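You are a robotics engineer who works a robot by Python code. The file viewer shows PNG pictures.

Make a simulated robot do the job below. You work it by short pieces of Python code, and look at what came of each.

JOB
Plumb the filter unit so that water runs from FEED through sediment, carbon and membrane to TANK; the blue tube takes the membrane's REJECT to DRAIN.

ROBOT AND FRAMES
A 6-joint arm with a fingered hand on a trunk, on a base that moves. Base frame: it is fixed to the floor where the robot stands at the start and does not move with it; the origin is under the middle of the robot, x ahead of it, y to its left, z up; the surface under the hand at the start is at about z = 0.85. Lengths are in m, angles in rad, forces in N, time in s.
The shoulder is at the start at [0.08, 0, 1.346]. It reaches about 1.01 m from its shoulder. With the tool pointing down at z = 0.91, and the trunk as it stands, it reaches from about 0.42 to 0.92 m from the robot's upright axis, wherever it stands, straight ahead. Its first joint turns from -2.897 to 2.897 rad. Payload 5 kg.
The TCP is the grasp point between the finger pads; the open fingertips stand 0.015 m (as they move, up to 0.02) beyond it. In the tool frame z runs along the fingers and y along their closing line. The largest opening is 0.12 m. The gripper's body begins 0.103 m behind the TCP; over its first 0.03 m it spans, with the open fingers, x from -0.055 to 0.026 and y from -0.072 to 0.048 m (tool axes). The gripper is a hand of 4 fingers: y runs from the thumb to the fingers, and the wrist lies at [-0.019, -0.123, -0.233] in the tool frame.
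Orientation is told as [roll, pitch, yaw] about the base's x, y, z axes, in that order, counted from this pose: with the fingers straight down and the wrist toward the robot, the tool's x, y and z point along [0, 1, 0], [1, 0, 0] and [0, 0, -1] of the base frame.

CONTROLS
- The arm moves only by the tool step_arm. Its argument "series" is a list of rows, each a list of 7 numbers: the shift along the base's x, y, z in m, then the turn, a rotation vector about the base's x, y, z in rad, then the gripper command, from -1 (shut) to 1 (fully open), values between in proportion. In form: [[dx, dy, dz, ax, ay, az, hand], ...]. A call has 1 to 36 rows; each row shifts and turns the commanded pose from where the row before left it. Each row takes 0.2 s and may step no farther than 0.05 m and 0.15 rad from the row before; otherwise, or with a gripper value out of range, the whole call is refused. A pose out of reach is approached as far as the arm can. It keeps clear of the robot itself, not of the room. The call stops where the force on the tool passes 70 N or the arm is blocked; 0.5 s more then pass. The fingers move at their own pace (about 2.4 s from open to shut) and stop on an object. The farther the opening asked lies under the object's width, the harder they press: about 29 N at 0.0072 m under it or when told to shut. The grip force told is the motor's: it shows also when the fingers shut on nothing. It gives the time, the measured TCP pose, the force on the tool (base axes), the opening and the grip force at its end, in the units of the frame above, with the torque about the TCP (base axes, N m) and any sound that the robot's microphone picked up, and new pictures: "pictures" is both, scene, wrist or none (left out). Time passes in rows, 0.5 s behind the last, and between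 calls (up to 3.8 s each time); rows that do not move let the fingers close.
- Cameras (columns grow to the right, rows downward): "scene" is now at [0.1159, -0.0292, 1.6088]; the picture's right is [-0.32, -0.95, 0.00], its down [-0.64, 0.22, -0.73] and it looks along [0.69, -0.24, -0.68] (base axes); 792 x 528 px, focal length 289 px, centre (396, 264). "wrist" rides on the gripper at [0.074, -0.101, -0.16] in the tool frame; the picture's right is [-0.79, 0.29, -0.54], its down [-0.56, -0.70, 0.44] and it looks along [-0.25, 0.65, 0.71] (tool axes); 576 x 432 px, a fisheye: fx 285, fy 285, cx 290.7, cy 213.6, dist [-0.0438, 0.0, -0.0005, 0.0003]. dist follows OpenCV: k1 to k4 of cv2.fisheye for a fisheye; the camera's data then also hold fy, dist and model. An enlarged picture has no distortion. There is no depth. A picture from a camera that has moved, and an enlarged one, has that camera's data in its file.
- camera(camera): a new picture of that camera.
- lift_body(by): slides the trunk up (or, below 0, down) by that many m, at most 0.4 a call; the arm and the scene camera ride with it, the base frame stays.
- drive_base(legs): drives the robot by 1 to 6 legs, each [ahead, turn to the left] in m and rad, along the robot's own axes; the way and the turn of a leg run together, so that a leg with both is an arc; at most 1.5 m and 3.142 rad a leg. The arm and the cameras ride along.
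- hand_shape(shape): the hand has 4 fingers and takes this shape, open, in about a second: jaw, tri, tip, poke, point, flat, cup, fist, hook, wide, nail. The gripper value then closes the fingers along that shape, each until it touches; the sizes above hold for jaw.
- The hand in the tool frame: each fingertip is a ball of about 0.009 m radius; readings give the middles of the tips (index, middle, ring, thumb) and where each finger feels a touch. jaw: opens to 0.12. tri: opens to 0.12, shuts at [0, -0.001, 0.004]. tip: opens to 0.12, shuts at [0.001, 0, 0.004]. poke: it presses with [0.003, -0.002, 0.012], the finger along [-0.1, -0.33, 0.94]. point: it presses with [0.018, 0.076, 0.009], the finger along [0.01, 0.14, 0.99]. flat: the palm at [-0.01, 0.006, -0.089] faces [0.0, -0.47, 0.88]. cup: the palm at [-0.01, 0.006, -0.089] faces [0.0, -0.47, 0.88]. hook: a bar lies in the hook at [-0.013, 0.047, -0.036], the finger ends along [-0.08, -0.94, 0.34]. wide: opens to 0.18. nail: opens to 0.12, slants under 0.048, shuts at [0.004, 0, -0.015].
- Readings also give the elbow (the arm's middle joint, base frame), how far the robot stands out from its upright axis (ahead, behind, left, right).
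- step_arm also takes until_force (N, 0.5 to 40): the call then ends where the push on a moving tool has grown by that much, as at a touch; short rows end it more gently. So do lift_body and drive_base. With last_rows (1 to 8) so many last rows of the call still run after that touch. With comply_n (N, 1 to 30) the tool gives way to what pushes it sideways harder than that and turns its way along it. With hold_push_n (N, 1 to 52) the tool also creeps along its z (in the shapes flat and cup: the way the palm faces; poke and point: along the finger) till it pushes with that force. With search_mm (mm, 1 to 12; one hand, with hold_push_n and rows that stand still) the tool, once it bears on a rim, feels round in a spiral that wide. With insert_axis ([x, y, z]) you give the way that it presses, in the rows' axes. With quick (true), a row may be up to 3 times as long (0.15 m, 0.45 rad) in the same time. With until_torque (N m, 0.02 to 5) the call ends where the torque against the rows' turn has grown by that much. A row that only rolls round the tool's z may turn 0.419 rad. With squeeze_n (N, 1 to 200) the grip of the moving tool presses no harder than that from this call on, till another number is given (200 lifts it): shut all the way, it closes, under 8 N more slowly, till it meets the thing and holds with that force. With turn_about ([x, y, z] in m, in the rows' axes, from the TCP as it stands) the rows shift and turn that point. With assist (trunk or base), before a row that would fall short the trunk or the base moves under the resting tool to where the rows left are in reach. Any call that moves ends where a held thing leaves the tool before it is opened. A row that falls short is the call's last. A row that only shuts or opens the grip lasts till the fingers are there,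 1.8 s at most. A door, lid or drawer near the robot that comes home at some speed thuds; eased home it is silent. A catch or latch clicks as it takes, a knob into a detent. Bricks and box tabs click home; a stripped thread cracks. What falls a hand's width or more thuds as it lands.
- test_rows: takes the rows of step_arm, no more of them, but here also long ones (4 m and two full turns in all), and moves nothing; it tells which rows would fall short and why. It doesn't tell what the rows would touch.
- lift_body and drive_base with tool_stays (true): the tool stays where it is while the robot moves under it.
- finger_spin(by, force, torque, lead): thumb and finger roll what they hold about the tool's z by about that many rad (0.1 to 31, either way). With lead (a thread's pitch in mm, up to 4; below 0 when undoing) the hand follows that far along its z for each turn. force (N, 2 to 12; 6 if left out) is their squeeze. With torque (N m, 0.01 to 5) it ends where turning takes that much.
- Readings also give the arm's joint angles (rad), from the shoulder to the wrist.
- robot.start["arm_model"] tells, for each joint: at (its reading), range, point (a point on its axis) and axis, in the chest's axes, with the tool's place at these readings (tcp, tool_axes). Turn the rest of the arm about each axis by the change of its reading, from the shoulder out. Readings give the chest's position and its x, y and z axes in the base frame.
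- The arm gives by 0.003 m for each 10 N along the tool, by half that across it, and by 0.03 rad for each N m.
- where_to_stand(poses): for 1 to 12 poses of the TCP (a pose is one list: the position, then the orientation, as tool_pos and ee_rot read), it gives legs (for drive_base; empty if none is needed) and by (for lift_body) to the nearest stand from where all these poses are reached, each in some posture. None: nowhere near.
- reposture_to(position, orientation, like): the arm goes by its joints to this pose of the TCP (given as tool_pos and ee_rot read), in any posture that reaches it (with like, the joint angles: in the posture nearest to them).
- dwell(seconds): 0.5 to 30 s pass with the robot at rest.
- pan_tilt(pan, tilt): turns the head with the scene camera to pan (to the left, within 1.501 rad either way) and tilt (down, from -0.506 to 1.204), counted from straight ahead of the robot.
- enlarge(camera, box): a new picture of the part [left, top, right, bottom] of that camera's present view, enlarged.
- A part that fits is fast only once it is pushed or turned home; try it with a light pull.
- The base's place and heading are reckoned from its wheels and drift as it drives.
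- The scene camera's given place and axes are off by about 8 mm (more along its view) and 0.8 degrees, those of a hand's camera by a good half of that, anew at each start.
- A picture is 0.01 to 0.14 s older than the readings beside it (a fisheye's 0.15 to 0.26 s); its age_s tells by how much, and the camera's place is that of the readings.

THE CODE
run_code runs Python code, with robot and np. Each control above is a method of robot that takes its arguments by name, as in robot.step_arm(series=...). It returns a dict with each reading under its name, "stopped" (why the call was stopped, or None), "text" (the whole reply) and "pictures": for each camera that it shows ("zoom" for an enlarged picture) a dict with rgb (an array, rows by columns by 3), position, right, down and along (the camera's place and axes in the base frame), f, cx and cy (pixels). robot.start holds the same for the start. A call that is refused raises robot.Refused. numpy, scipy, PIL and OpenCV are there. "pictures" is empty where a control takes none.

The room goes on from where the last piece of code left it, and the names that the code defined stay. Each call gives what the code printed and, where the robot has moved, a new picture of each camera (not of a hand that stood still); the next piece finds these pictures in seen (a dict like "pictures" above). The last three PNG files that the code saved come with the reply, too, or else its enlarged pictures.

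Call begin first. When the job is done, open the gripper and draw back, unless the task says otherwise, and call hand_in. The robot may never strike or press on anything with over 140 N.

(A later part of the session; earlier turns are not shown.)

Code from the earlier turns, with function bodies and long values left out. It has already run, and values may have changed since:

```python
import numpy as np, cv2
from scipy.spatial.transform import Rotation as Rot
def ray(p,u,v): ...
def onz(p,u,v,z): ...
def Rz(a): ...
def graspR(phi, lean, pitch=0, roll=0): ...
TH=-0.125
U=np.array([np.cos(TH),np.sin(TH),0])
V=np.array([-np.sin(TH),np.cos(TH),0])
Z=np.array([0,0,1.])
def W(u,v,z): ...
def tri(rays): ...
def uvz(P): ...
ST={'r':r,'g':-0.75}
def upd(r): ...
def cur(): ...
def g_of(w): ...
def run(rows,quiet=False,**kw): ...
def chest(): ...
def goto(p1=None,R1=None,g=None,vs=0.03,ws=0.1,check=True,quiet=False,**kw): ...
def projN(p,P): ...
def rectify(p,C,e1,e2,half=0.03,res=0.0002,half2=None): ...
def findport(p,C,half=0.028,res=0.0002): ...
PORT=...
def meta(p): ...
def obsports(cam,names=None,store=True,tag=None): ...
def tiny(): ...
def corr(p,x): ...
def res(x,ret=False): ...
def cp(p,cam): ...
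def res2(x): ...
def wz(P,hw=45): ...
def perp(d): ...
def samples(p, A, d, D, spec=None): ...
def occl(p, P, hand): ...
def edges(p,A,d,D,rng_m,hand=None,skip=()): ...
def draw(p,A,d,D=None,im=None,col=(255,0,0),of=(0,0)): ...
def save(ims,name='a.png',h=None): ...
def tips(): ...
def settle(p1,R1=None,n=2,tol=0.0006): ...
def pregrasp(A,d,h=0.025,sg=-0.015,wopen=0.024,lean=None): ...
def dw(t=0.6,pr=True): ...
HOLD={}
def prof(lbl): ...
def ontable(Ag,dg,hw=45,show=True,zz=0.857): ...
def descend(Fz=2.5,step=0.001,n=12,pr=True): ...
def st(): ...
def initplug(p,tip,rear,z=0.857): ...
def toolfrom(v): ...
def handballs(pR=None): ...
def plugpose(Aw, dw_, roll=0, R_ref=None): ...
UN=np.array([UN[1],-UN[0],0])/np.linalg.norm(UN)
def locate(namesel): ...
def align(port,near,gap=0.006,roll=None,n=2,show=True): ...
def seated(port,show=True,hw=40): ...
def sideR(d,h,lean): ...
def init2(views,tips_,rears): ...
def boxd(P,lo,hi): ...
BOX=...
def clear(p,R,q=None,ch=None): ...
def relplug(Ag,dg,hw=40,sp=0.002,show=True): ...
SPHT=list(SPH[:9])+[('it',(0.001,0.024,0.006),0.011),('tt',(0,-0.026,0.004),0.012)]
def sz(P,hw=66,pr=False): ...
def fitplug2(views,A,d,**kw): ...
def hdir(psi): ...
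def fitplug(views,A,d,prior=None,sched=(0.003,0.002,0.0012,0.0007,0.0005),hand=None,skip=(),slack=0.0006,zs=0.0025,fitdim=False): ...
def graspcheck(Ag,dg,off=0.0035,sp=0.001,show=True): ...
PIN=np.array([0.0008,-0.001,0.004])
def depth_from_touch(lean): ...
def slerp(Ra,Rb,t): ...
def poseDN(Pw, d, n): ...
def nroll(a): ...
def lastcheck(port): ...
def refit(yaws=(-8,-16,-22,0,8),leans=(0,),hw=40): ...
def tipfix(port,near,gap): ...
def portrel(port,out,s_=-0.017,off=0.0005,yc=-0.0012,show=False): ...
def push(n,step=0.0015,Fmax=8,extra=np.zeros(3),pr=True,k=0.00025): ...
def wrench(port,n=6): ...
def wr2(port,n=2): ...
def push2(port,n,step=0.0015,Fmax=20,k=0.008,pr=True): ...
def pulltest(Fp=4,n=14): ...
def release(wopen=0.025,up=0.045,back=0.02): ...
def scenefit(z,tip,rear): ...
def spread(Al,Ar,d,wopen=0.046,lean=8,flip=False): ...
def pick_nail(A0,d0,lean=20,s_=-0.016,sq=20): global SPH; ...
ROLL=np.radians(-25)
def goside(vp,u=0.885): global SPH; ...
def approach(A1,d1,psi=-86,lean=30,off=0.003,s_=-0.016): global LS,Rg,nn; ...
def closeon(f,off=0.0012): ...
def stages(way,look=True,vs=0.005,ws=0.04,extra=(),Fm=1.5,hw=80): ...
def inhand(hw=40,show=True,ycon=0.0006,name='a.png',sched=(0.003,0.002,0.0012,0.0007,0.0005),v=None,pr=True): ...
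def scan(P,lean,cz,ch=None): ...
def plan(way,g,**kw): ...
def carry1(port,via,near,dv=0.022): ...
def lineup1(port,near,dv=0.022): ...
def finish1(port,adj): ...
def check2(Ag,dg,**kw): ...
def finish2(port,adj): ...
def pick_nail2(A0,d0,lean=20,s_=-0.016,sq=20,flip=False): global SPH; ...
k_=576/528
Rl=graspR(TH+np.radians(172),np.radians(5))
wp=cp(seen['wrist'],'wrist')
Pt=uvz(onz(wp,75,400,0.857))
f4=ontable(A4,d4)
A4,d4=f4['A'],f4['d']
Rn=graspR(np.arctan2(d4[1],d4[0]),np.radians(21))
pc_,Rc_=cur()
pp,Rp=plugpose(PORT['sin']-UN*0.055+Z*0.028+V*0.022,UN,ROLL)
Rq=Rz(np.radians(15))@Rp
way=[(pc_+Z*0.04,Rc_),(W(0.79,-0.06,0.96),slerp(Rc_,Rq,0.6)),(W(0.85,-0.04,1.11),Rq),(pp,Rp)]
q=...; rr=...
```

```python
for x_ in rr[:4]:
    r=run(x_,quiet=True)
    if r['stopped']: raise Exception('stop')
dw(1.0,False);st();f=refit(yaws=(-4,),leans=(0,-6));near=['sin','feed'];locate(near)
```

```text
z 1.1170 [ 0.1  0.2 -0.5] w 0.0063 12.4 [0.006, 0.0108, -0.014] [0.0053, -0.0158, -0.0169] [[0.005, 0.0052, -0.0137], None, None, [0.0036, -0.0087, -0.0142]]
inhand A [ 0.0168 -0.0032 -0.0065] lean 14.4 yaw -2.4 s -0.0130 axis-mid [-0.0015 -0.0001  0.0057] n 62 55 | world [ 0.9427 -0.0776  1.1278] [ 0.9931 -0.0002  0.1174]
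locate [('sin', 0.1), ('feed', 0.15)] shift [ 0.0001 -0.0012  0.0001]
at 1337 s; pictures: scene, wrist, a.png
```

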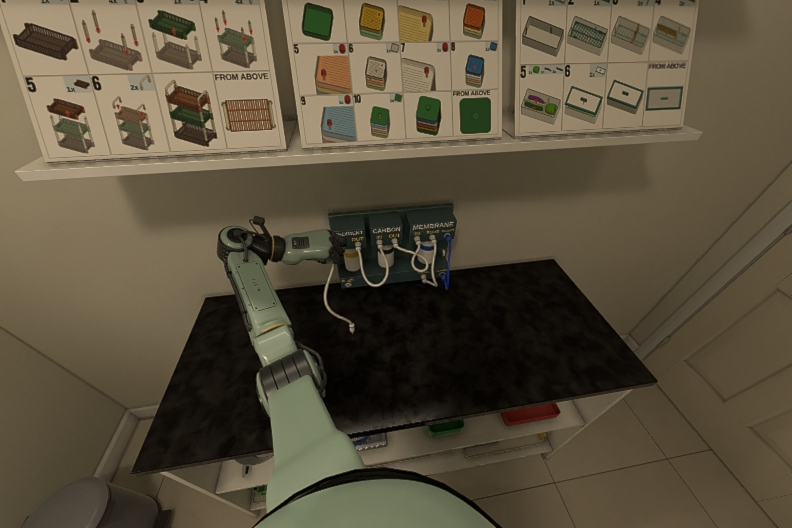

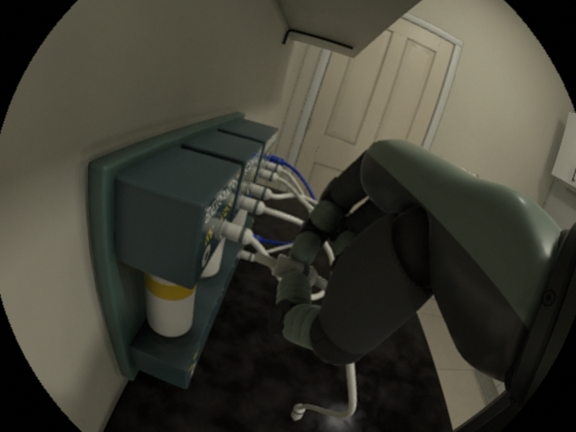

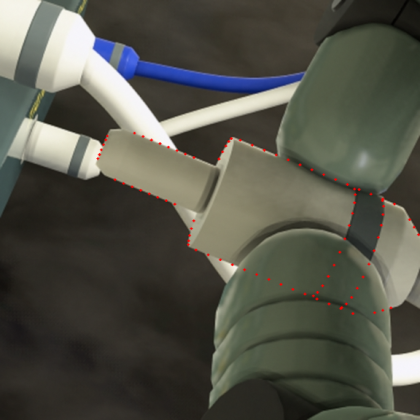

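```python
mv,e,e2=lineup1('sin',near)
```

```text
7 rows err 0.0000 jump 0.04 (np.float64(0.031), 'it', 'blocks') [-0.4   0.96  0.93 -1.17 -1.87  1.64]
7 rows err 0.0000 jump 0.01 (np.float64(0.0219), 'idip', 'sout') [-0.4   0.94  0.88 -1.16 -1.85  1.7 ]
6 rows err 0.0000 jump 0.01 (np.float64(0.0072), 'idip', 'sout') [-0.37  0.91  0.94 -1.16 -1.84  1.66]
7 rows err 0.0000 jump 0.04 (np.float64(0.0034), 'tt', 'blocks') [-0.36  1.01  0.72 -1.13 -1.78  1.76]
z 1.0929 [-0.3  0.1 -0.2] w 0.0056 12.7 [0.006, 0.0108, -0.014] [0.0048, -0.0162, -0.0171] [[0.0047, 0.0057, -0.0127], None, None, [0.0038, -0.0096, -0.0143]]
inhand A [ 0.0169 -0.0033 -0.0066] lean 13.9 yaw -2.5 s -0.0133 axis-mid [-0.0014 -0.      0.0057] n 61 58 | world [ 0.969  -0.1002  1.1002] [ 1.     -0.0005  0.0058]
move [ 0.0073 -0.0005 -0.0008]
fit True by readings [-0.     -0.0006 -0.0002] gap 0.0117 seen across None
at 1343 s; pictures: scene, wrist, a.png
```

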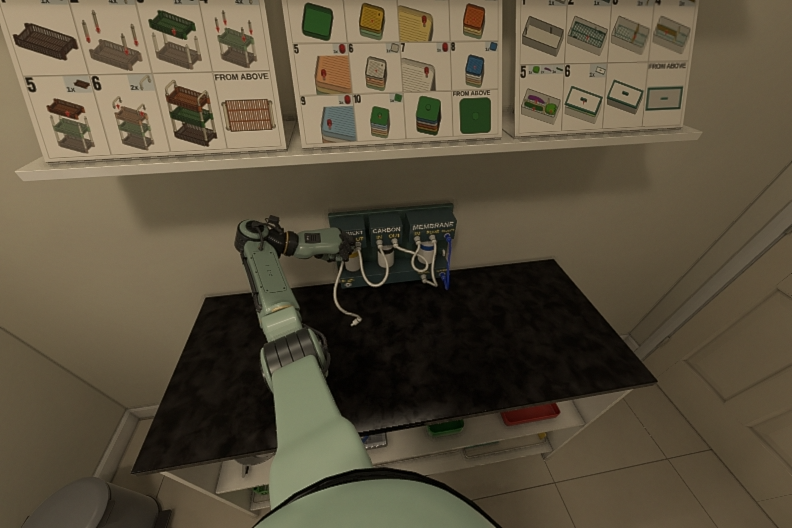

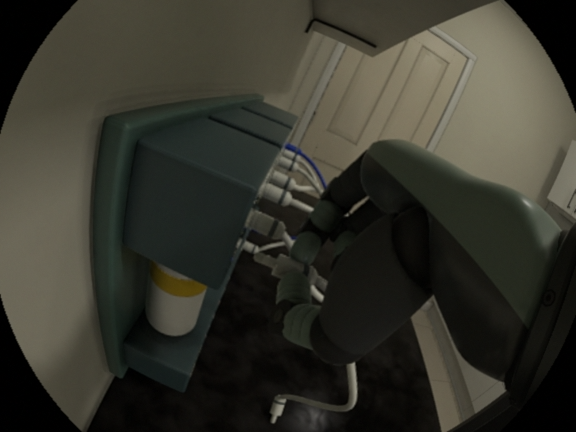

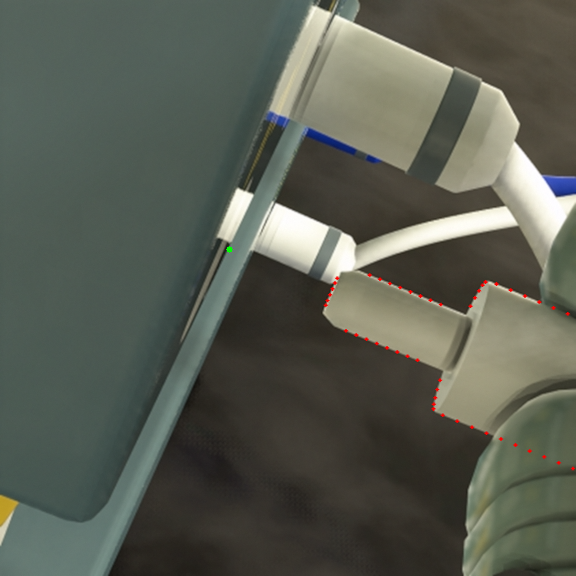

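```python
r=run([list((V*0.0005-Z*0.0016)/2)+[0,0,0,-1]]*2,quiet=True);dw(0.5)
e,e2,im=lastcheck('sin');save([cv2.resize(im[130:400,120:390],(540,540),interpolation=cv2.INTER_CUBIC)],h=540)
```

```text
uvz [ 0.9534 -0.1071  1.0901] F [ 0.03  0.14 -0.26] T [0.02, 0.03, 0.03] w 0.0057 12.5 [('touch', [[0.0036, 0.0049, -0.0135], None, None, [0.0028, -0.0086, -0.013]])]
fit True by readings [0.     0.0003 0.001 ] gap 0.0118 seen across None
at 1344 s; pictures: scene, wrist, a.png
```

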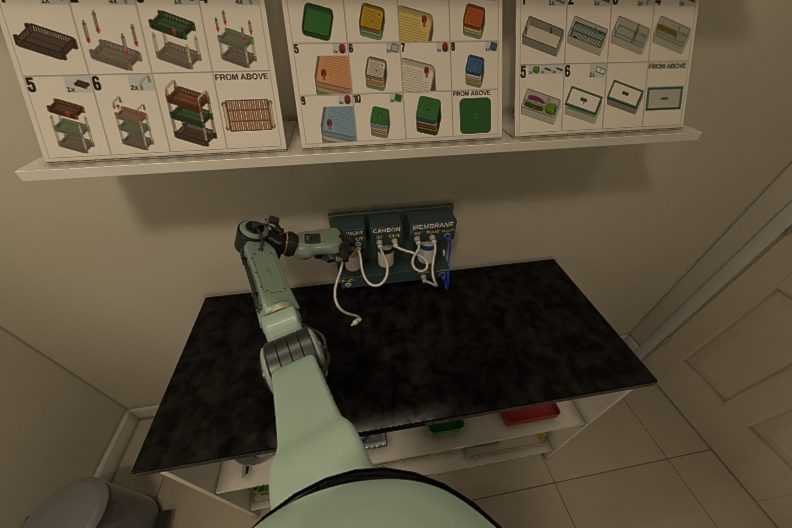

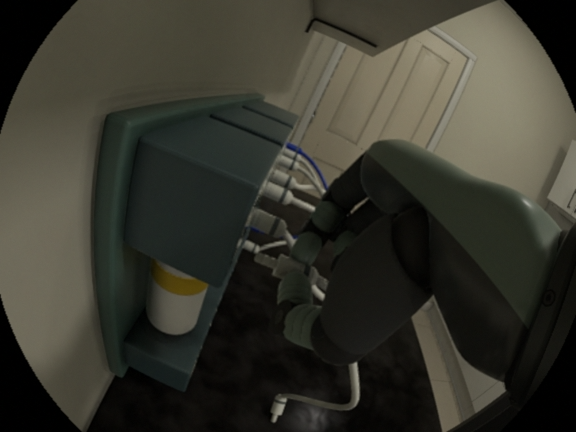

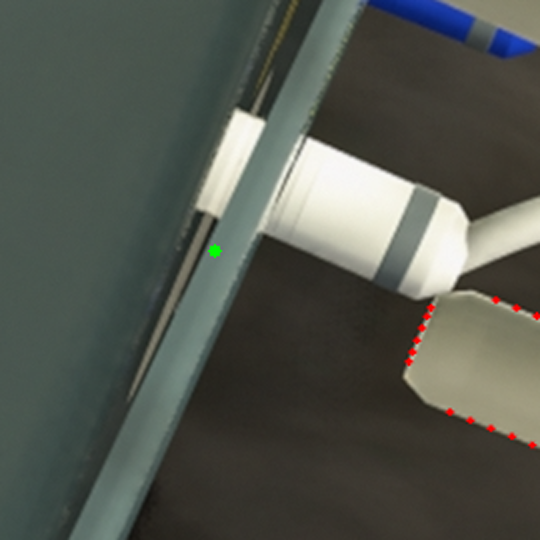

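```python
finish1('sin',Z*0.0003-UN*0.001)
```

```text
A-u -0.0112 F [-0.8 -0.4 -0.7] M [-0.03 -0.02] gf 13.3 [0.0043, 0.0055, -0.0133] [0.0035, -0.009, -0.0127] 
A-u -0.0099 F [-1.1 -1.3  0. ] M [-0.03 -0.01] gf 17.2 [0.0046, 0.0045, -0.0118] [0.003, -0.0081, -0.0128] 
A-u -0.0072 F [-3.  -0.  -1.1] M [-0.02 -0.01] gf 28.9 [0.0039, 0.0047, -0.0099] [0.0033, -0.009, -0.0113] 
A-u -0.0072 F [-3.3  0.3 -1.1] M [-0.03 -0.02] gf 28.6 [0.0046, 0.0055, -0.0112] [0.0034, -0.0094, -0.0112] 
A-u -0.0055 F [-4.2 -0.9 -1.3] M [-0.04  0.01] gf 28.6 [0.0032, 0.0056, -0.0103] [0.0029, -0.0092, -0.0107] 
A-u -0.0040 F [-6.4  0.3 -1.2] M [0.   0.02] gf 28.5 [0.0042, 0.0047, -0.0113] [0.0036, -0.0091, -0.0111] 
A-u -0.0037 F [-9.2 -0.7  0.2] M [0.01 0.06] gf 29.3 [0.0046, 0.0044, -0.01] [0.0029, -0.0085, -0.0114] 
A-u -0.0033 F [-10.1   0.6  -1. ] M [0.01 0.02] gf 29.0 [0.0037, 0.0051, -0.0097] [0.0029, -0.0088, -0.0102] 
A-u -0.0029 F [-12.8  -0.4  -1.3] M [-0.01  0.02] gf 29.0 [0.0043, 0.0049, -0.0109] [0.0032, -0.009, -0.011] 
A-u 0.0018 F [-9.9 -0.4 -1.2] M [0.   0.03] gf 29.1 [0.0044, 0.005, -0.0113] [0.0045, -0.009, -0.0107] snap
A-u 0.0015 F [-10.    0.6  -1. ] M [0.   0.06] gf 29.0 [0.0043, 0.0047, -0.0107] [0.0038, -0.0086, -0.0113] 
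pull: steps 5 A-u 0.0011 F [ 5.3 -0.4  1.6] None
z 1.0900 [-0.1  0.1  0.6] w 0.0267 0.1 [0.0031, 0.0215, -0.0152] [0.0037, -0.0226, -0.017] None
t 1389.3 stop None uvz [ 0.928  -0.0804  1.1273] rot [0.271, -0.437, -1.747] F [ 0.4 -0.2 -0.4] T [-0.04, -0.01, -0.01] w 0.0267 gf 0.1 q [-0.422  0.894  1.073 -1.208 -1.929  1.567] {}
uvz [ 0.9296 -0.081   1.1269] F [-0.15  0.38  0.02] T [-0.02, 0.02, 0.0] w 0.0267 0.0 []
seated sin [-0.0001  0.0007 -0.0009] [ 0.9995 -0.0138  0.0293] 66 57
at 1391 s; pictures: scene, wrist, a.png
```

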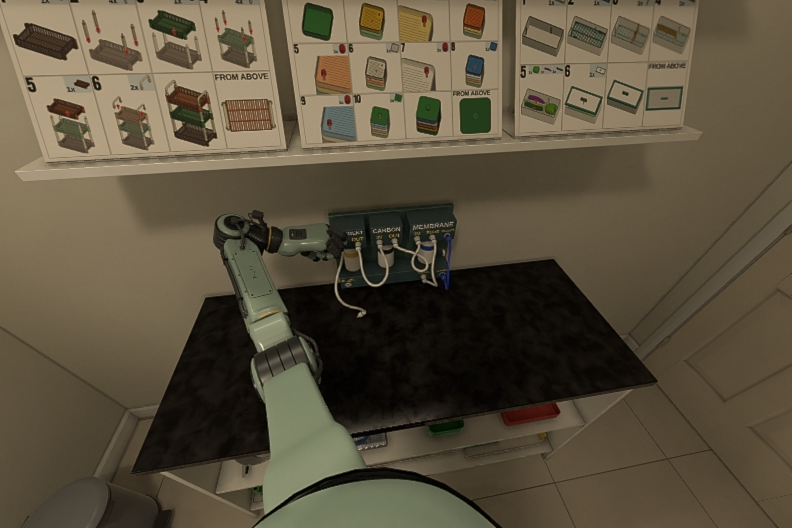

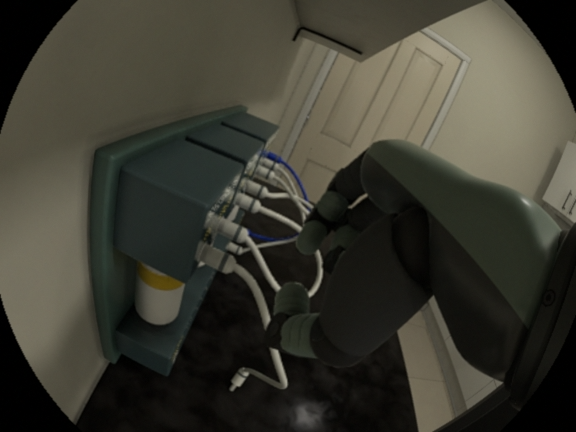

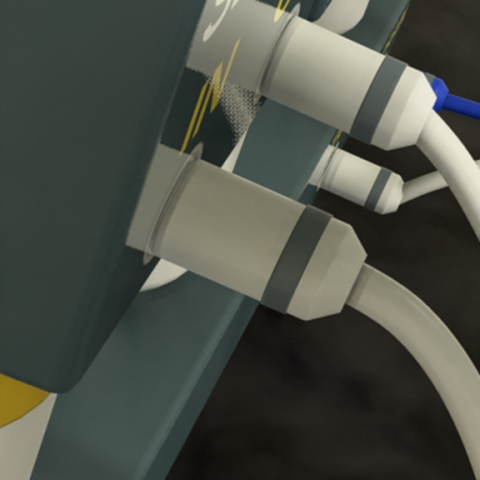

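```python
wp=cp(seen['wrist'],'wrist');sp=cp(seen['scene'],'scene')
P2,e_=tri([ray(wp,239,378),ray(sp,362,314)]);print(uvz(P2),e_)
vw=wz(P2,45);vs_=sz(P2,50);save([vw['rgb'],vs_['rgb']],h=528)
```

```text
[ 0.9044 -0.1369  0.8692] [8.993782733940822e-05, 8.993782733941134e-05]
at 1391 s; pictures: a.png
```

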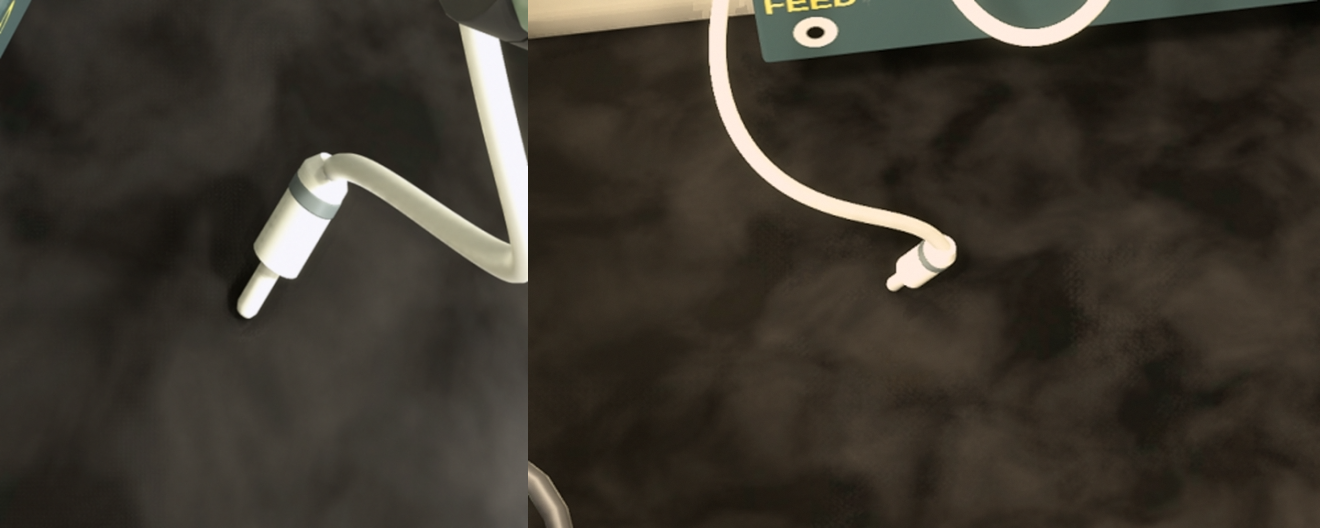

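```python
A1,d1=init2([vw,vs_],[(245*k_,312*k_),(892-528,285)],[(325*k_,167*k_),(944-528,246)])
f=fitplug([vw,vs_],A1,d1,slack=0.0006);A1,d1=f['A'],f['d'];print(uvz(A1),uvz(d1),f['n'],f['inl'])
vw2=wz(W(0.91,-0.09,0.98),100);vs2=sz(W(0.91,-0.1,0.98),70)
save([draw(vw2,A1,d1),draw(vs2,A1,d1)],h=528)
```

```text
tip [ 0.9087 -0.1213  0.8509] rear [ 0.902  -0.1461  0.8822] len 0.0405 [0.0009 0.0009] [0.0003 0.0003]
[ 0.906  -0.1299  0.8625] [ 0.197   0.6054 -0.7711] 172 169
at 1391 s; pictures: a.png
```

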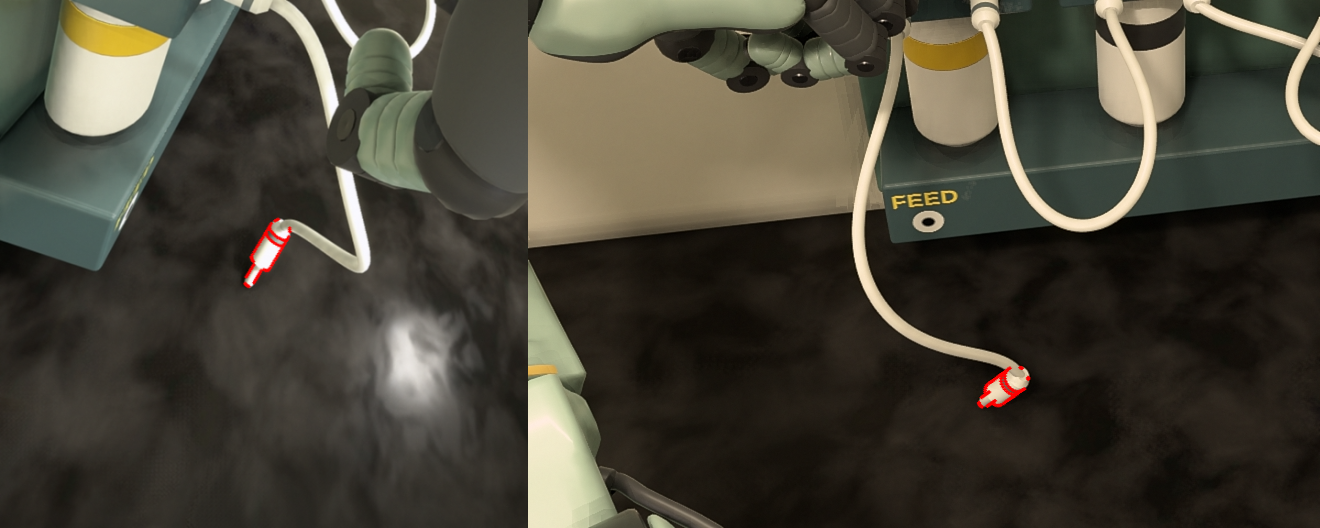

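```python
wpl=np.array([(275,5),(300,25),(320,70),(333,115),(347,180),(358,230),(362,255),(358,266),(345,260),(320,243),(295,226),(283,224)])*k_
spl=np.array([(897,45),(890,95),(872,150),(860,210),(859,255),(870,290),(895,325),(930,343),(970,353),(1000,360),(1017,371)])-np.array([528,0])
tt=np.linspace(0,len(wpl)-1,300);wd=np.c_[np.interp(tt,range(len(wpl)),wpl[:,0]),np.interp(tt,range(len(wpl)),wpl[:,1])]
for s__ in spl:
    rs_=ray(vs2,*s__);cand=[]
    for t_,w__ in zip(tt,wd):
        P_,e_=tri([rs_,ray(vw2,*w__)]);cand.append((e_[0],t_,uvz(P_)))
    es=np.array([c_[0] for c_ in cand]);idx=[i for i in range(len(es)) if es[i]<0.002 and es[i]<=es[max(0,i-3):i+4].min()]
    print(s__,[(round(cand[i][1],1),np.round(cand[i][2],3).tolist(),round(es[i]*1000,1)) for i in idx])
```

```text
[369  45] [(np.float64(0.2), [0.963, -0.1, 1.096], np.float64(0.1))]
[362  95] [(np.float64(1.8), [0.94, -0.094, 1.081], np.float64(0.2))]
[344 150] [(np.float64(3.2), [0.92, -0.082, 1.061], np.float64(0.2))]
[332 210] [(np.float64(4.3), [0.902, -0.072, 1.036], np.float64(0.0)), (np.float64(11.0), [0.925, -0.068, 1.012], np.float64(1.9))]
[331 255] [(np.float64(5.3), [0.888, -0.069, 1.016], np.float64(0.0)), (np.float64(8.8), [0.9, -0.067, 1.004], np.float64(0.1))]
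[342 290] [(np.float64(6.3), [0.88, -0.072, 0.997], np.float64(0.0)), (np.float64(7.7), [0.884, -0.071, 0.992], np.float64(0.0))]
[367 325] [(np.float64(6.9), [0.873, -0.082, 0.974], np.float64(0.0)), (np.float64(7.1), [0.874, -0.082, 0.974], np.float64(0.0))]
[402 343] [(np.float64(5.7), [0.868, -0.1, 0.961], np.float64(0.1)), (np.float64(8.4), [0.878, -0.099, 0.949], np.float64(0.0))]
[442 353] [(np.float64(4.9), [0.868, -0.12, 0.949], np.float64(0.2)), (np.float64(9.4), [0.889, -0.119, 0.924], np.float64(0.0))]
[472 360] [(np.float64(4.6), [0.869, -0.136, 0.939], np.float64(0.2)), (np.float64(10.4), [0.899, -0.135, 0.902], np.float64(0.0))]
[489 371] [(np.float64(4.5), [0.867, -0.145, 0.93], np.float64(0.2)), (np.float64(11.0), [0.901, -0.144, 0.887], np.float64(0.2))]
at 1391 s; pictures: none, as the robot has not moved
```

```python
HP=np.array([(0.963,-0.1,1.096),(0.94,-0.094,1.081),(0.92,-0.082,1.061),(0.902,-0.072,1.036),(0.888,-0.069,1.016),(0.88,-0.072,0.997),(0.874,-0.082,0.974),(0.878,-0.099,0.949),(0.889,-0.119,0.924),(0.899,-0.135,0.902),(0.901,-0.144,0.889)])
def dens(HP):
    t_=np.linspace(0,len(HP)-1,80);return np.array([W(*[np.interp(a_,range(len(HP)),HP[:,j]) for j in range(3)]) for a_ in t_])
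HW=dens(HP)
XS=SPHT+[('mid',(-0.014,0.035,-0.04),0.013),('midtip',(-0.0114,-0.004,-0.0562),0.011),('ringtip',(-0.0326,-0.0073,-0.0644),0.011),('ringdip',(-0.035,0.012,-0.045),0.012),('middip',(-0.013,0.014,-0.038),0.012),('thd',(0,-0.043,-0.022),0.014),('idp',(0,0.033,-0.015),0.011),('rmcp',(-0.04,0.035,-0.09),0.018)]
def hoseclear(p,R,HW=None):
    HW=globals()['HW'] if HW is None else HW
    return min((round(float(np.linalg.norm(HW-(p+R@np.array(c_)),axis=1).min()-r_-0.0032),4),n) for n,c_,r_ in XS)
G=A1-d1*0.016
for psi in (-60,-75,-90,-105,-120,-135):
    out=[]
    for lean in (-10,0,10,20,30):
        Rg=sideR(d1,hdir(psi),np.radians(lean));pg=G-Rg@PIN
        out.append((lean,hoseclear(pg,Rg),tuple(str(x_) for x_ in clear(pg,Rg)),round(float((pg+Rg@np.array(SPHT[0][1]))[2]),3)))
    print(psi);[print('   ',o_) for o_ in out]
```

```text
-60
    (-10, (-0.0093, 'ring'), ('-0.0377', 'wrist', 'table'), 0.794)
    (0, (-0.0054, 'ring'), ('-0.016', 'cam', 'table'), 0.822)
    (10, (-0.0058, 'middip'), ('-0.0157', 'cam', 'table'), 0.85)
    (20, (-0.0086, 'middip'), ('0.0013', 'tip_', 'table'), 0.877)
    (30, (-0.0104, 'imcp'), ('-0.0059', 'palm2', 'loop4'), 0.902)
-75
    (-10, (-0.011, 'ringdip'), ('-0.016', 'cam', 'table'), 0.826)
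    (0, (-0.0099, 'rmcp'), ('-0.01', 'cam', 'table'), 0.856)
    (10, (-0.0169, 'palm2'), ('0.0071', 'tip_', 'table'), 0.885)
    (20, (-0.0174, 'palm2'), ('0.0071', 'palm2', 'loop4'), 0.913)
    (30, (-0.0069, 'palm2'), ('-0.0114', 'palm2', 'loop4'), 0.938)
-90
    (-10, (0.0, 'ringtip'), ('-0.0068', 'cam', 'table'), 0.859)
    (0, (-0.016, 'palm2'), ('0.0144', 'tip_', 'table'), 0.891)
    (10, (-0.0354, 'palm2'), ('0.017', 'ring', 'loop4'), 0.921)
    (20, (-0.0328, 'palm2'), ('0.0092', 'palm2', 'loop4'), 0.949)
    (30, (-0.014, 'palm2'), ('-0.0099', 'palm2', 'loop4'), 0.974)
-105
    (-10, (0.0114, 'ringtip'), ('0.0102', 'ipip', 'rail'), 0.889)
    (0, (0.0027, 'palm1'), ('0.0117', 'ipip', 'rail'), 0.921)
    (10, (-0.0152, 'palm1'), ('0.0134', 'ipip', 'rail'), 0.952)
    (20, (-0.0214, 'palm1'), ('0.0046', 'palm2', 'loop4'), 0.98)
    (30, (-0.0096, 'palm1'), ('-0.014', 'palm2', 'loop4'), 1.005)
-120
    (-10, (0.0116, 'tt'), ('-0.0061', 'palm2', 'rail'), 0.909)
    (0, (0.0064, 'palm1'), ('-0.0017', 'palm2', 'rail'), 0.941)
    (10, (-0.0181, 'palm1'), ('0.0025', 'imcp', 'rail'), 0.971)
    (20, (-0.0436, 'palm1'), ('-0.0085', 'palm2', 'loop4'), 0.999)
    (30, (-0.0346, 'palm1'), ('-0.0256', 'palm2', 'loop4'), 1.024)
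-135
    (-10, (0.0087, 'tt'), ('-0.034', 'palm2', 'rail'), 0.915)
    (0, (0.0087, 'tt'), ('-0.0289', 'palm2', 'rail'), 0.946)
    (10, (0.0051, 'thd'), ('-0.0215', 'palm2', 'rail'), 0.976)
    (20, (-0.0083, 'palm1'), ('-0.0271', 'palm2', 'loop4'), 1.003)
    (30, (-0.0182, 'palm1'), ('-0.042', 'palm2', 'loop4'), 1.028)
at 1391 s; pictures: none, as the robot has not moved
```

```python
SPH=SPHT
def hosepath(way,start=None):
    p,R=start or cur()
    for p1,R1_ in way:
        print('   hose',min(hoseclear(p+(p1-p)*t_,slerp(R,R1_,t_)) for t_ in np.linspace(0,1,15)));p,R=p1,R1_
pc_,Rc_=cur()
for psi,lean in ((-100,-10),(-105,-8),(-97,-13)):
    Rg=sideR(d1,hdir(psi),np.radians(lean));pg=G-Rg@PIN
    print(psi,lean,'elev %.1f'%np.degrees(np.arcsin(-Rg[2,2])),uvz(Rg[:,1]))
    way=[(W(0.88,0.03,1.14),Rz(np.radians(28))@Rc_),(W(0.88,0.04,0.96),Rg),(pg+V*0.09+Z*0.01-U*0.005,Rg),(pg+V*0.03,Rg),(pg,Rg)]
    try: plan(way,0)
    except Exception as e: print(e)
    hosepath(way)
```

```text
-100 -10 elev 28.9 [ 0.9783 -0.1725  0.1145]
9 rows err 0.0000 jump 0.07 (np.float64(0.0475), 'it', 'sout') [-0.6   0.67  1.57 -1.15 -1.78  1.21]
24 rows err 0.0000 jump 0.10 (np.float64(0.0931), 'tt', 'table') [-0.64  0.87  0.54 -1.24 -1.58  0.59]
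8 rows err 0.0000 jump 0.07 (np.float64(0.0207), 'tt', 'table') [-0.52  0.86  0.32 -1.29 -1.39  0.77]
5 rows err 0.0000 jump 0.10 (np.float64(0.0107), 'tt', 'table') [-0.43  0.71  0.6  -1.29 -1.34  0.62]
3 rows err 0.0000 jump 0.04 (np.float64(0.0107), 'tt', 'table') [-0.38  0.65  0.71 -1.29 -1.31  0.56]
   hose (0.0323, 'tt')
   hose (0.0795, 'it')
   hose (0.0587, 'ringdip')
   hose (0.0234, 'ringdip')
   hose (0.0055, 'ringtip')
-105 -8 elev 31.4 [ 0.965  -0.2586  0.0435]
9 rows err 0.0000 jump 0.07 (np.float64(0.0475), 'it', 'sout') [-0.6   0.67  1.57 -1.15 -1.78  1.21]
24 rows err 0.0011 jump 0.26 (np.float64(0.0948), 'tt', 'table') [-0.62  1.05  0.21 -1.15 -1.56  0.73]
8 rows err 0.0070 jump 0.02 (np.float64(0.0224), 'tt', 'table') [-0.5   0.95  0.21 -1.2  -1.4   0.78]
5 rows err 0.0048 jump 0.12 (np.float64(0.0124), 'tt', 'table') [-0.41  0.83  0.4  -1.21 -1.37  0.67]
2 rows err 0.0000 jump 0.10 (np.float64(0.0124), 'tt', 'table') [-0.36  0.74  0.58 -1.2  -1.36  0.57]
plan bad 0.0070 0.26
   hose (0.0323, 'tt')
   hose (0.0784, 'it')
   hose (0.058, 'ringdip')
   hose (0.0252, 'ringdip')
   hose (0.0098, 'ringtip')
-97 -13 elev 25.3 [ 0.9804 -0.1204  0.156 ]
9 rows err 0.0000 jump 0.07 (np.float64(0.0475), 'it', 'sout') [-0.6   0.67  1.57 -1.15 -1.78  1.21]
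24 rows err 0.0000 jump 0.09 (np.float64(0.0808), 'cam', 'table') [-0.66  0.84  0.54 -1.32 -1.56  0.6 ]
8 rows err 0.0000 jump 0.11 (np.float64(0.0082), 'cam', 'table') [-0.53  0.86  0.27 -1.38 -1.38  0.82]
5 rows err 0.0000 jump 0.13 (np.float64(-0.0018), 'cam', 'table') [-0.44  0.68  0.59 -1.38 -1.32  0.66]
2 rows err 0.0000 jump 0.06 (np.float64(-0.0018), 'cam', 'table') [-0.39  0.62  0.7  -1.38 -1.29  0.59]
   hose (0.0323, 'tt')
   hose (0.0801, 'it')
   hose (0.0611, 'ringdip')
   hose (0.024, 'ringdip')
   hose (0.0061, 'ringtip')
at 1391 s; pictures: none, as the robot has not moved
```

```python
PSI,LN=-103,-9
Rg=sideR(d1,hdir(PSI),np.radians(LN));pg=G-Rg@PIN
r=goto(W(0.88,0.03,1.14),Rz(np.radians(28))@Rc_,vs=0.012,ws=0.05,quiet=True)
upd(robot.hand_shape(shape='tip'));run([[0,0,0,0,0,0,g_of(0.028)]]*2,quiet=True,squeeze_n=200)
Rm=slerp(cur()[1],Rg,0.6)
r=goto(W(0.88,0.04,1.03),Rm,vs=0.015,ws=0.06,quiet=True)
r=upd(robot.lift_body(by=-0.065,tool_stays=True));c,h=chest();print(c)
way=[(W(0.88,0.03,0.95),Rg),(pg+V*0.07+Z*0.008-U*0.003,Rg),(pg+V*0.03,Rg),(pg,Rg)]
rr,q=plan(way,ST['g'],vs=0.01);hosepath(way)
for x_ in rr[:2]:
    r=run(x_,quiet=True)
    if r['stopped']: raise Exception('stop')
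dw()
vw=wz(A1-d1*0.008,50);vs_=sz(A1)
f=fitplug([vw,vs_],A1,d1,slack=0.0006,hand=handballs());print(uvz(f['A']-A1),uvz(f['d']),f['n'],f['inl'])
save([draw(vw,f['A'],f['d'],of=f['offs'][0]),draw(vs_,f['A'],f['d'],of=f['offs'][1])],h=400)
```

```text
[ 0.1442 -0.1558  1.3406]
10 rows err 0.0000 jump 0.06 (np.float64(0.0841), 'tt', 'table') [-0.62  0.85  0.76 -1.21 -1.67  0.39]
12 rows err 0.0000 jump 0.02 (np.float64(0.0197), 'tt', 'table') [-0.48  0.74  0.78 -1.21 -1.51  0.43]
5 rows err 0.0000 jump 0.02 (np.float64(0.0117), 'tt', 'table') [-0.42  0.69  0.86 -1.2  -1.46  0.38]
3 rows err 0.0000 jump 0.03 (np.float64(0.0117), 'tt', 'table') [-0.37  0.64  0.94 -1.2  -1.43  0.33]
   hose (0.0819, 'it')
   hose (0.046, 'ringdip')
   hose (0.0246, 'ringdip')
   hose (0.0081, 'ringtip')
uvz [ 0.9017 -0.0671  0.8838] F [ 0.15 -0.19 -0.38] T [-0.03, 0.04, 0.01] w 0.0271 0.1 []
[ 0.0007 -0.0001  0.0025] [ 0.1082  0.5794 -0.8078] 133 121
at 1409 s; pictures: scene, wrist, a.png
```

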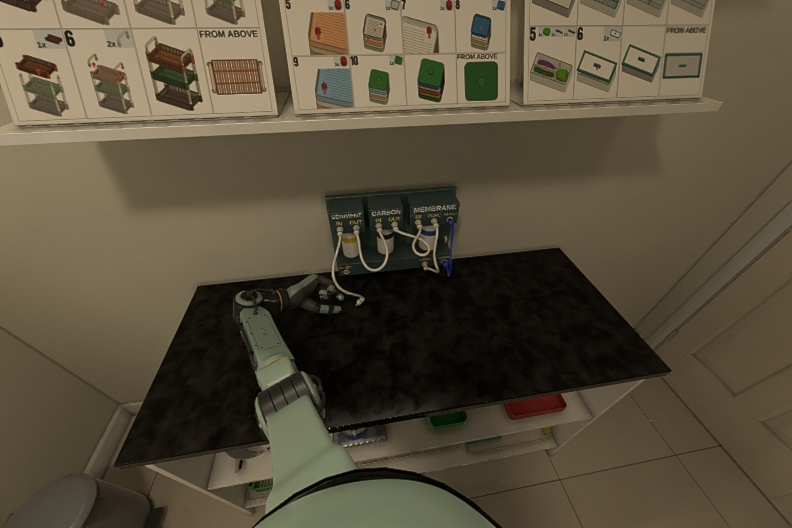

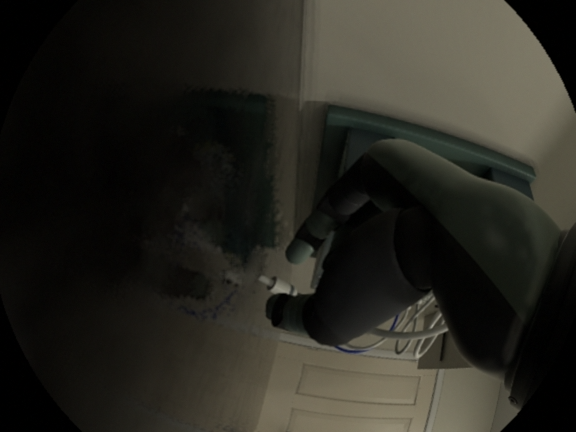

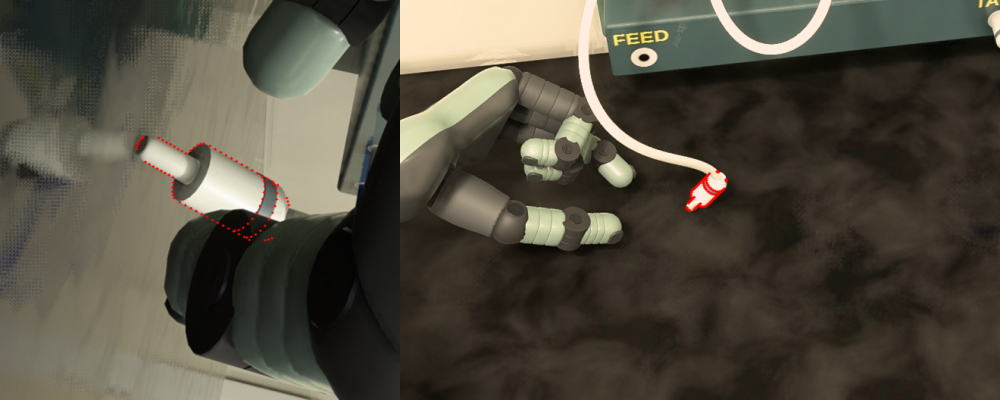

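```python
A1,d1=f['A'],f['d'];LS=np.radians(-6);Rg=sideR(d1,hdir(PSI),LS);print('elev %.1f'%np.degrees(np.arcsin(-Rg[2,2])))
nn=Rg@np.array([-np.sin(LS),0,np.cos(LS)]);G=A1-d1*0.016;pg=G-nn*0.002-Rg@PIN
way=[(pg+V*0.025,Rg),(pg,Rg)];rr,q=plan(way,ST['g'],vs=0.004);hosepath(way);print('cam z',(pg+Rg@np.array(SPHT[0][1]))[2])
for x_ in rr:
    r=run(x_,quiet=True,until_force=3)
    if r['stopped']: raise Exception('stop')
st();f=check2(A1,d1,off=0.0008)
```

```text
elev 30.1
11 rows err 0.0000 jump 0.01 (np.float64(0.0162), 'it', 'table') [-0.4   0.73  0.83 -1.14 -1.48  0.29]
7 rows err 0.0000 jump 0.01 (np.float64(0.0162), 'it', 'table') [-0.36  0.69  0.89 -1.13 -1.46  0.24]
   hose (0.0237, 'tt')
   hose (0.0093, 'tt')
cam z 0.9031784726854785
z 0.8822 [-0.1  0.2 -0.2] w 0.0271 0.1 [0.0007, 0.0226, 0.0048] [-0.0002, -0.0239, 0.0043] None
two lean -6.3 yaw -0.5 s -0.0178 depth 0.0036 y 0.0008 132 121 world [ 0.9076 -0.13    0.864 ] [ 0.1007  0.5867 -0.8035]
wrist lean -6.3 yaw -0.5 s -0.0171 depth 0.0047 y 0.0017 82 72 world [ 0.9083 -0.1315  0.8639] [ 0.1002  0.5878 -0.8028]
err (tool) [0.0018 0.0024 0.0032]
at 1414 s; pictures: scene, wrist, a.png
```

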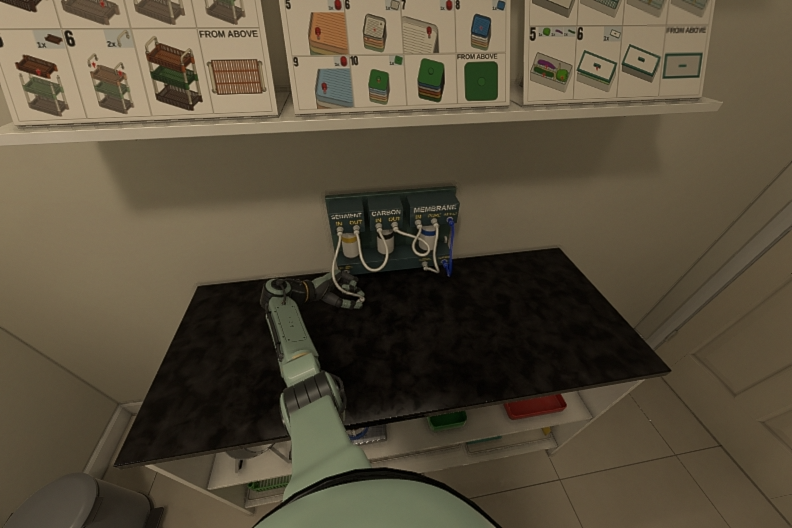

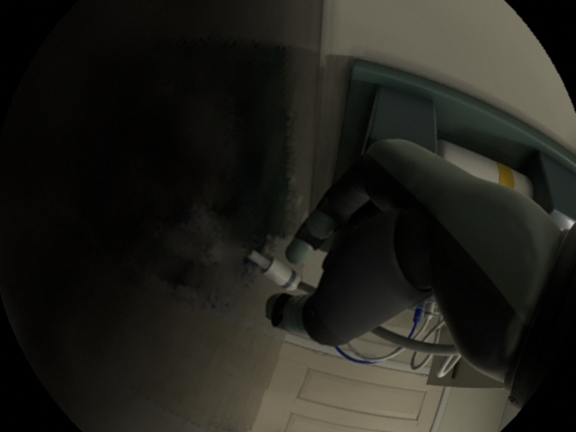

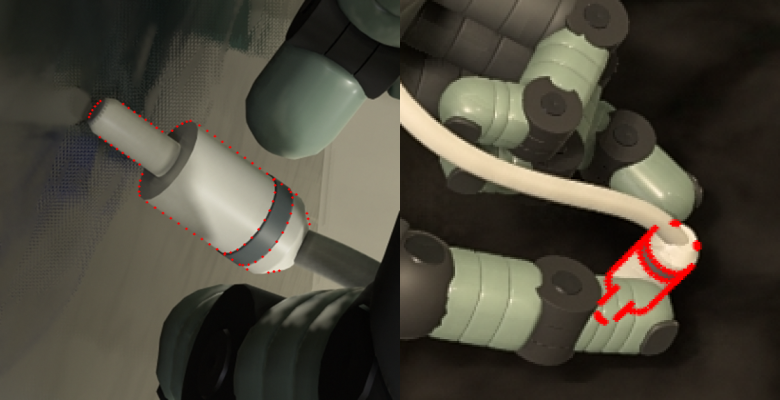

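```python
for i in range(3):
    if i>0 and np.linalg.norm(f['err'])<0.0009: break
    r=run([list(f['err']*(1 if i==0 else 0.6))+[0,0,0,ST['g']]],quiet=True);dw(0.5,False)
    f=check2(f['A'],f['d'],off=0.0006,show=False)
r=run([[0,0,0,0,0,0,-1]]*5,squeeze_n=4,quiet=True);st();st()
HOLD.update(A=f['a'],d=f['dd']);f=refit(yaws=(-3,-10,4))
```

```text
two lean -6.2 yaw -0.5 s -0.0160 depth -0.0003 y -0.0015 124 117 world [ 0.9071 -0.13    0.8644] [ 0.0993  0.5868 -0.8036]
wrist lean -6.2 yaw -0.5 s -0.0154 depth 0.0009 y -0.0007 75 68 world [ 0.9076 -0.1315  0.8642] [ 0.0994  0.5871 -0.8034]
err (tool) [-0.0003  0.0001 -0.0003]
z 0.8791 [ 0.2 -0.3 -0.2] w 0.0113 4.3 [0.0016, 0.0157, 0.0052] [-0.0004, -0.0151, 0.0038] [[0.0013, 0.0078, 0.0037], None, None, [0.0, -0.0069, 0.0046]]
z 0.8791 [-0.3 -0.   0. ] w 0.0113 3.8 [0.0016, 0.0157, 0.0052] [-0.0004, -0.0151, 0.0038] [[0.0006, 0.008, 0.0042], None, None, [0.0014, -0.0068, 0.004]]
inhand A [ 0.0156 -0.0015  0.0026] lean -13.5 yaw -7.8 s -0.0151 axis-mid [0.0004 0.0003 0.0016] n 59 47 | world [ 0.9071 -0.1303  0.8653] [-0.001   0.7025 -0.7117]
at 1418 s; pictures: scene, wrist, a.png
```

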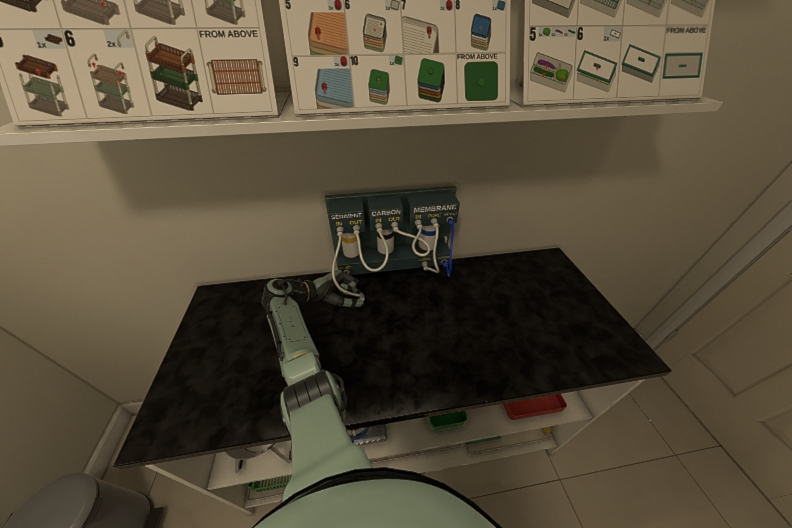

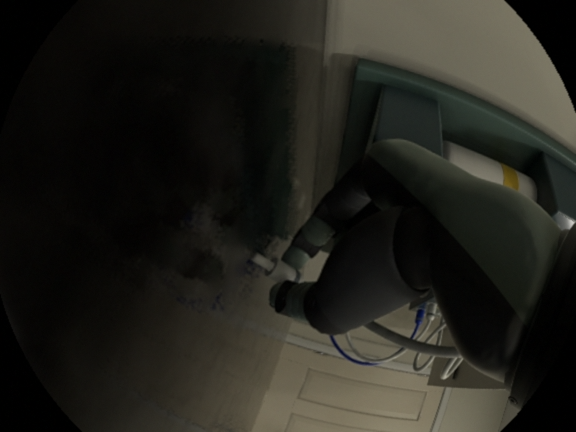

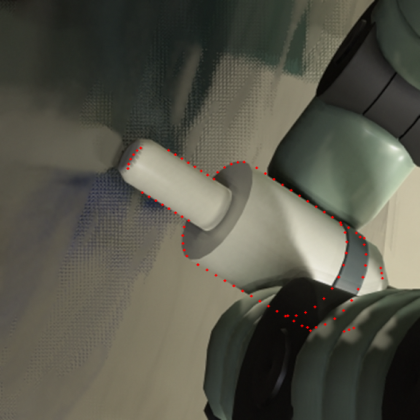

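```python
pc_,Rc_=cur();T=W(0.9086,-0.1215,0.851);ax=Rc_[:,1].copy();ax[2]=0;ax/=np.linalg.norm(ax)
Q=Rot.from_rotvec(-ax*np.radians(6)).as_matrix();p1=T+Q@(pc_-T);R1=Q@Rc_
print('elev',np.degrees(np.arcsin(-R1[2,2])),uvz(p1-pc_),'cam z',(p1+R1@np.array(SPHT[0][1]))[2])
assert -R1[2,2]<-Rc_[2,2] and (p1+R1@np.array(SPHT[0][1]))[2]>0.878
r=goto(p1,R1,vs=0.001,ws=0.02,quiet=True);st()
F=descend(0.8,step=0.0005,n=6)
hv=np.cross(Z,ax)
for i in range(4):
    F=dw(0.5,False);dz=np.clip(0.0006+(F[2]-1.2)*0.0002,0.0001,0.0012)
    r=run([list(hv*0.0018+Z*dz)+[0,0,0,-1]],quiet=True);F=dw(0.5,False);print(uvz(cur()[0]),np.round(uvz(F),1),ST['r']['width'],ST['r']['touch'][0],ST['r']['touch'][3])
f=refit(yaws=(-3,),leans=(0,8,16,24))
```

```text
elev 24.396172826774418 [0.0007 0.0029 0.0014] cam z 0.8836616406324159
z 0.8807 [ 0.2  0.2 -0.2] w 0.0113 3.7 [0.0016, 0.0157, 0.0052] [-0.0004, -0.0151, 0.0038] [[0.0017, 0.0088, 0.0039], None, None, [0.0004, -0.0074, 0.0041]]
down [ 0.9099 -0.1342  0.8799] [ 0.  -0.   0.9] [[0.0013, 0.0085, 0.0043], None, None, [0.0008, -0.0065, 0.0036]]
[ 0.9098 -0.1311  0.8796] [-0.1  0.3  0.7] 0.0115 [0.0012, 0.0087, 0.0031] [0.0011, -0.0061, 0.004]
[ 0.9107 -0.13    0.8788] [ 0.  -0.1 -0. ] 0.0115 [0.0008, 0.008, 0.0038] [0.0014, -0.0072, 0.004]
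[ 0.9106 -0.1279  0.8808] [-0.4  0.  -0.5] 0.0115 [0.0008, 0.008, 0.0036] [0.0011, -0.0066, 0.0032]
[ 0.91   -0.1258  0.8808] [-0.4 -0.1  0.2] 0.0115 [0.0008, 0.0081, 0.0037] [0.001, -0.0069, 0.0037]
inhand A [ 0.0158 -0.0008  0.0037] lean -5.8 yaw -3.3 s -0.0152 axis-mid [0.0001 0.     0.0013] n 63 57 | world [ 0.9106 -0.123   0.8648] [ 0.0296  0.5073 -0.8612]
at 1427 s; pictures: scene, wrist, a.png
```

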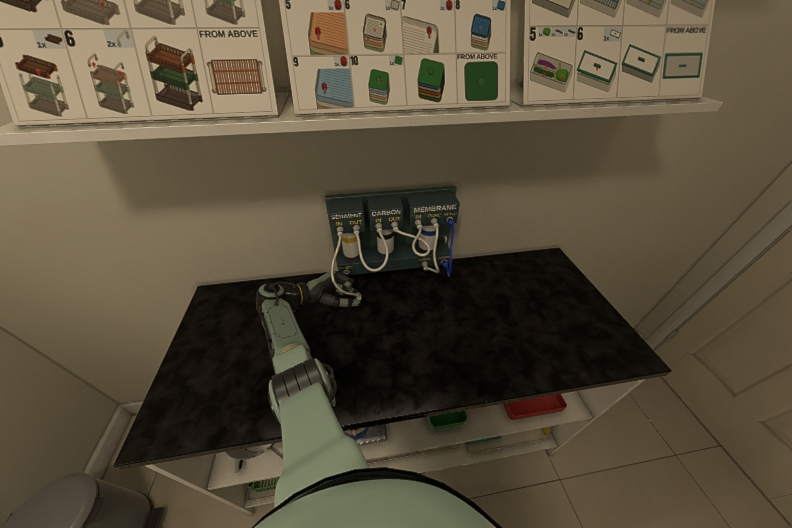

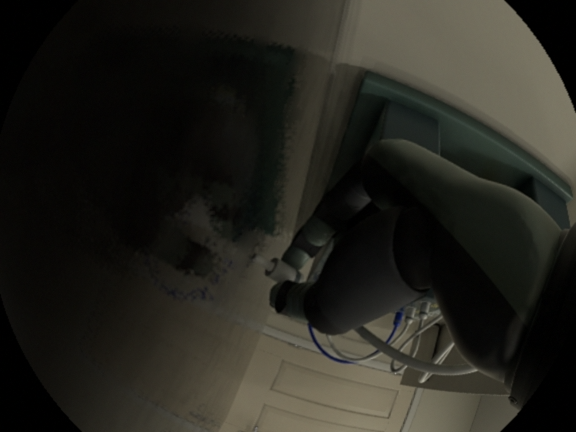

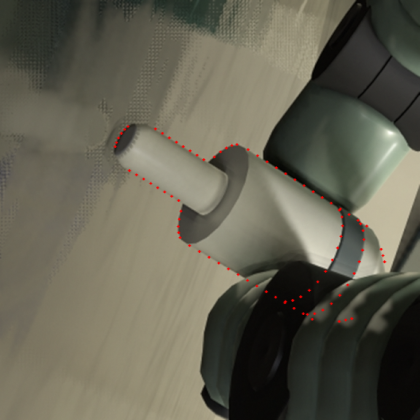

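```python
F=descend(1.0,step=0.0005,n=8)
f=inhand(show=False)
for i in range(4):
    dz=np.clip((F[2]-1.3)*0.0003,-0.0002,0.0008)
    r=run([list(hv*0.0015+Z*dz)+[0,0,0,-1]],quiet=True);F=dw(0.8,False);print(uvz(cur()[0]),np.round(uvz(F),1),ST['r']['width'],ST['r']['touch'][0],ST['r']['touch'][3])
f=refit(yaws=(-3,),leans=(-8,0,8,16))
```

```text
down [ 0.9114 -0.1261  0.88  ] [-0.6 -0.6  1.8] [[0.0008, 0.0078, 0.0045], None, None, [0.001, -0.0069, 0.0044]]
inhand A [ 0.0156 -0.0005  0.0035] lean -8.2 yaw -2.5 s -0.0151 axis-mid [ 0.0002 -0.0001  0.0014] n 62 54 | world [ 0.9105 -0.1224  0.8652] [ 0.0536  0.5395 -0.8403]
[ 0.9112 -0.1256  0.88  ] [-0.3 -0.9  1.9] 0.01 [0.0005, 0.0081, 0.0042] [0.001, -0.0069, 0.0044]
[ 0.9117 -0.1251  0.88  ] [ 0.1  0.1 -0.1] 0.0101 [0.0009, 0.0086, 0.0042] [0.001, -0.0056, 0.0037]
[ 0.9118 -0.1212  0.8795] [-0.  -0.3  0.5] 0.01 [0.0009, 0.008, 0.0038] [0.001, -0.0069, 0.004]
[ 0.9123 -0.1216  0.8788] [-0.  -0.4  0.8] 0.0101 [0.0003, 0.0087, 0.0038] [0.0009, -0.0065, 0.004]
inhand A [ 0.0151 -0.0004  0.0042] lean -6.9 yaw -4.1 s -0.0146 axis-mid [ 0.0002 -0.0002  0.0014] n 59 50 | world [ 0.911  -0.1177  0.8638] [ 0.0202  0.5242 -0.8514]
at 1436 s; pictures: scene, wrist, a.png
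```

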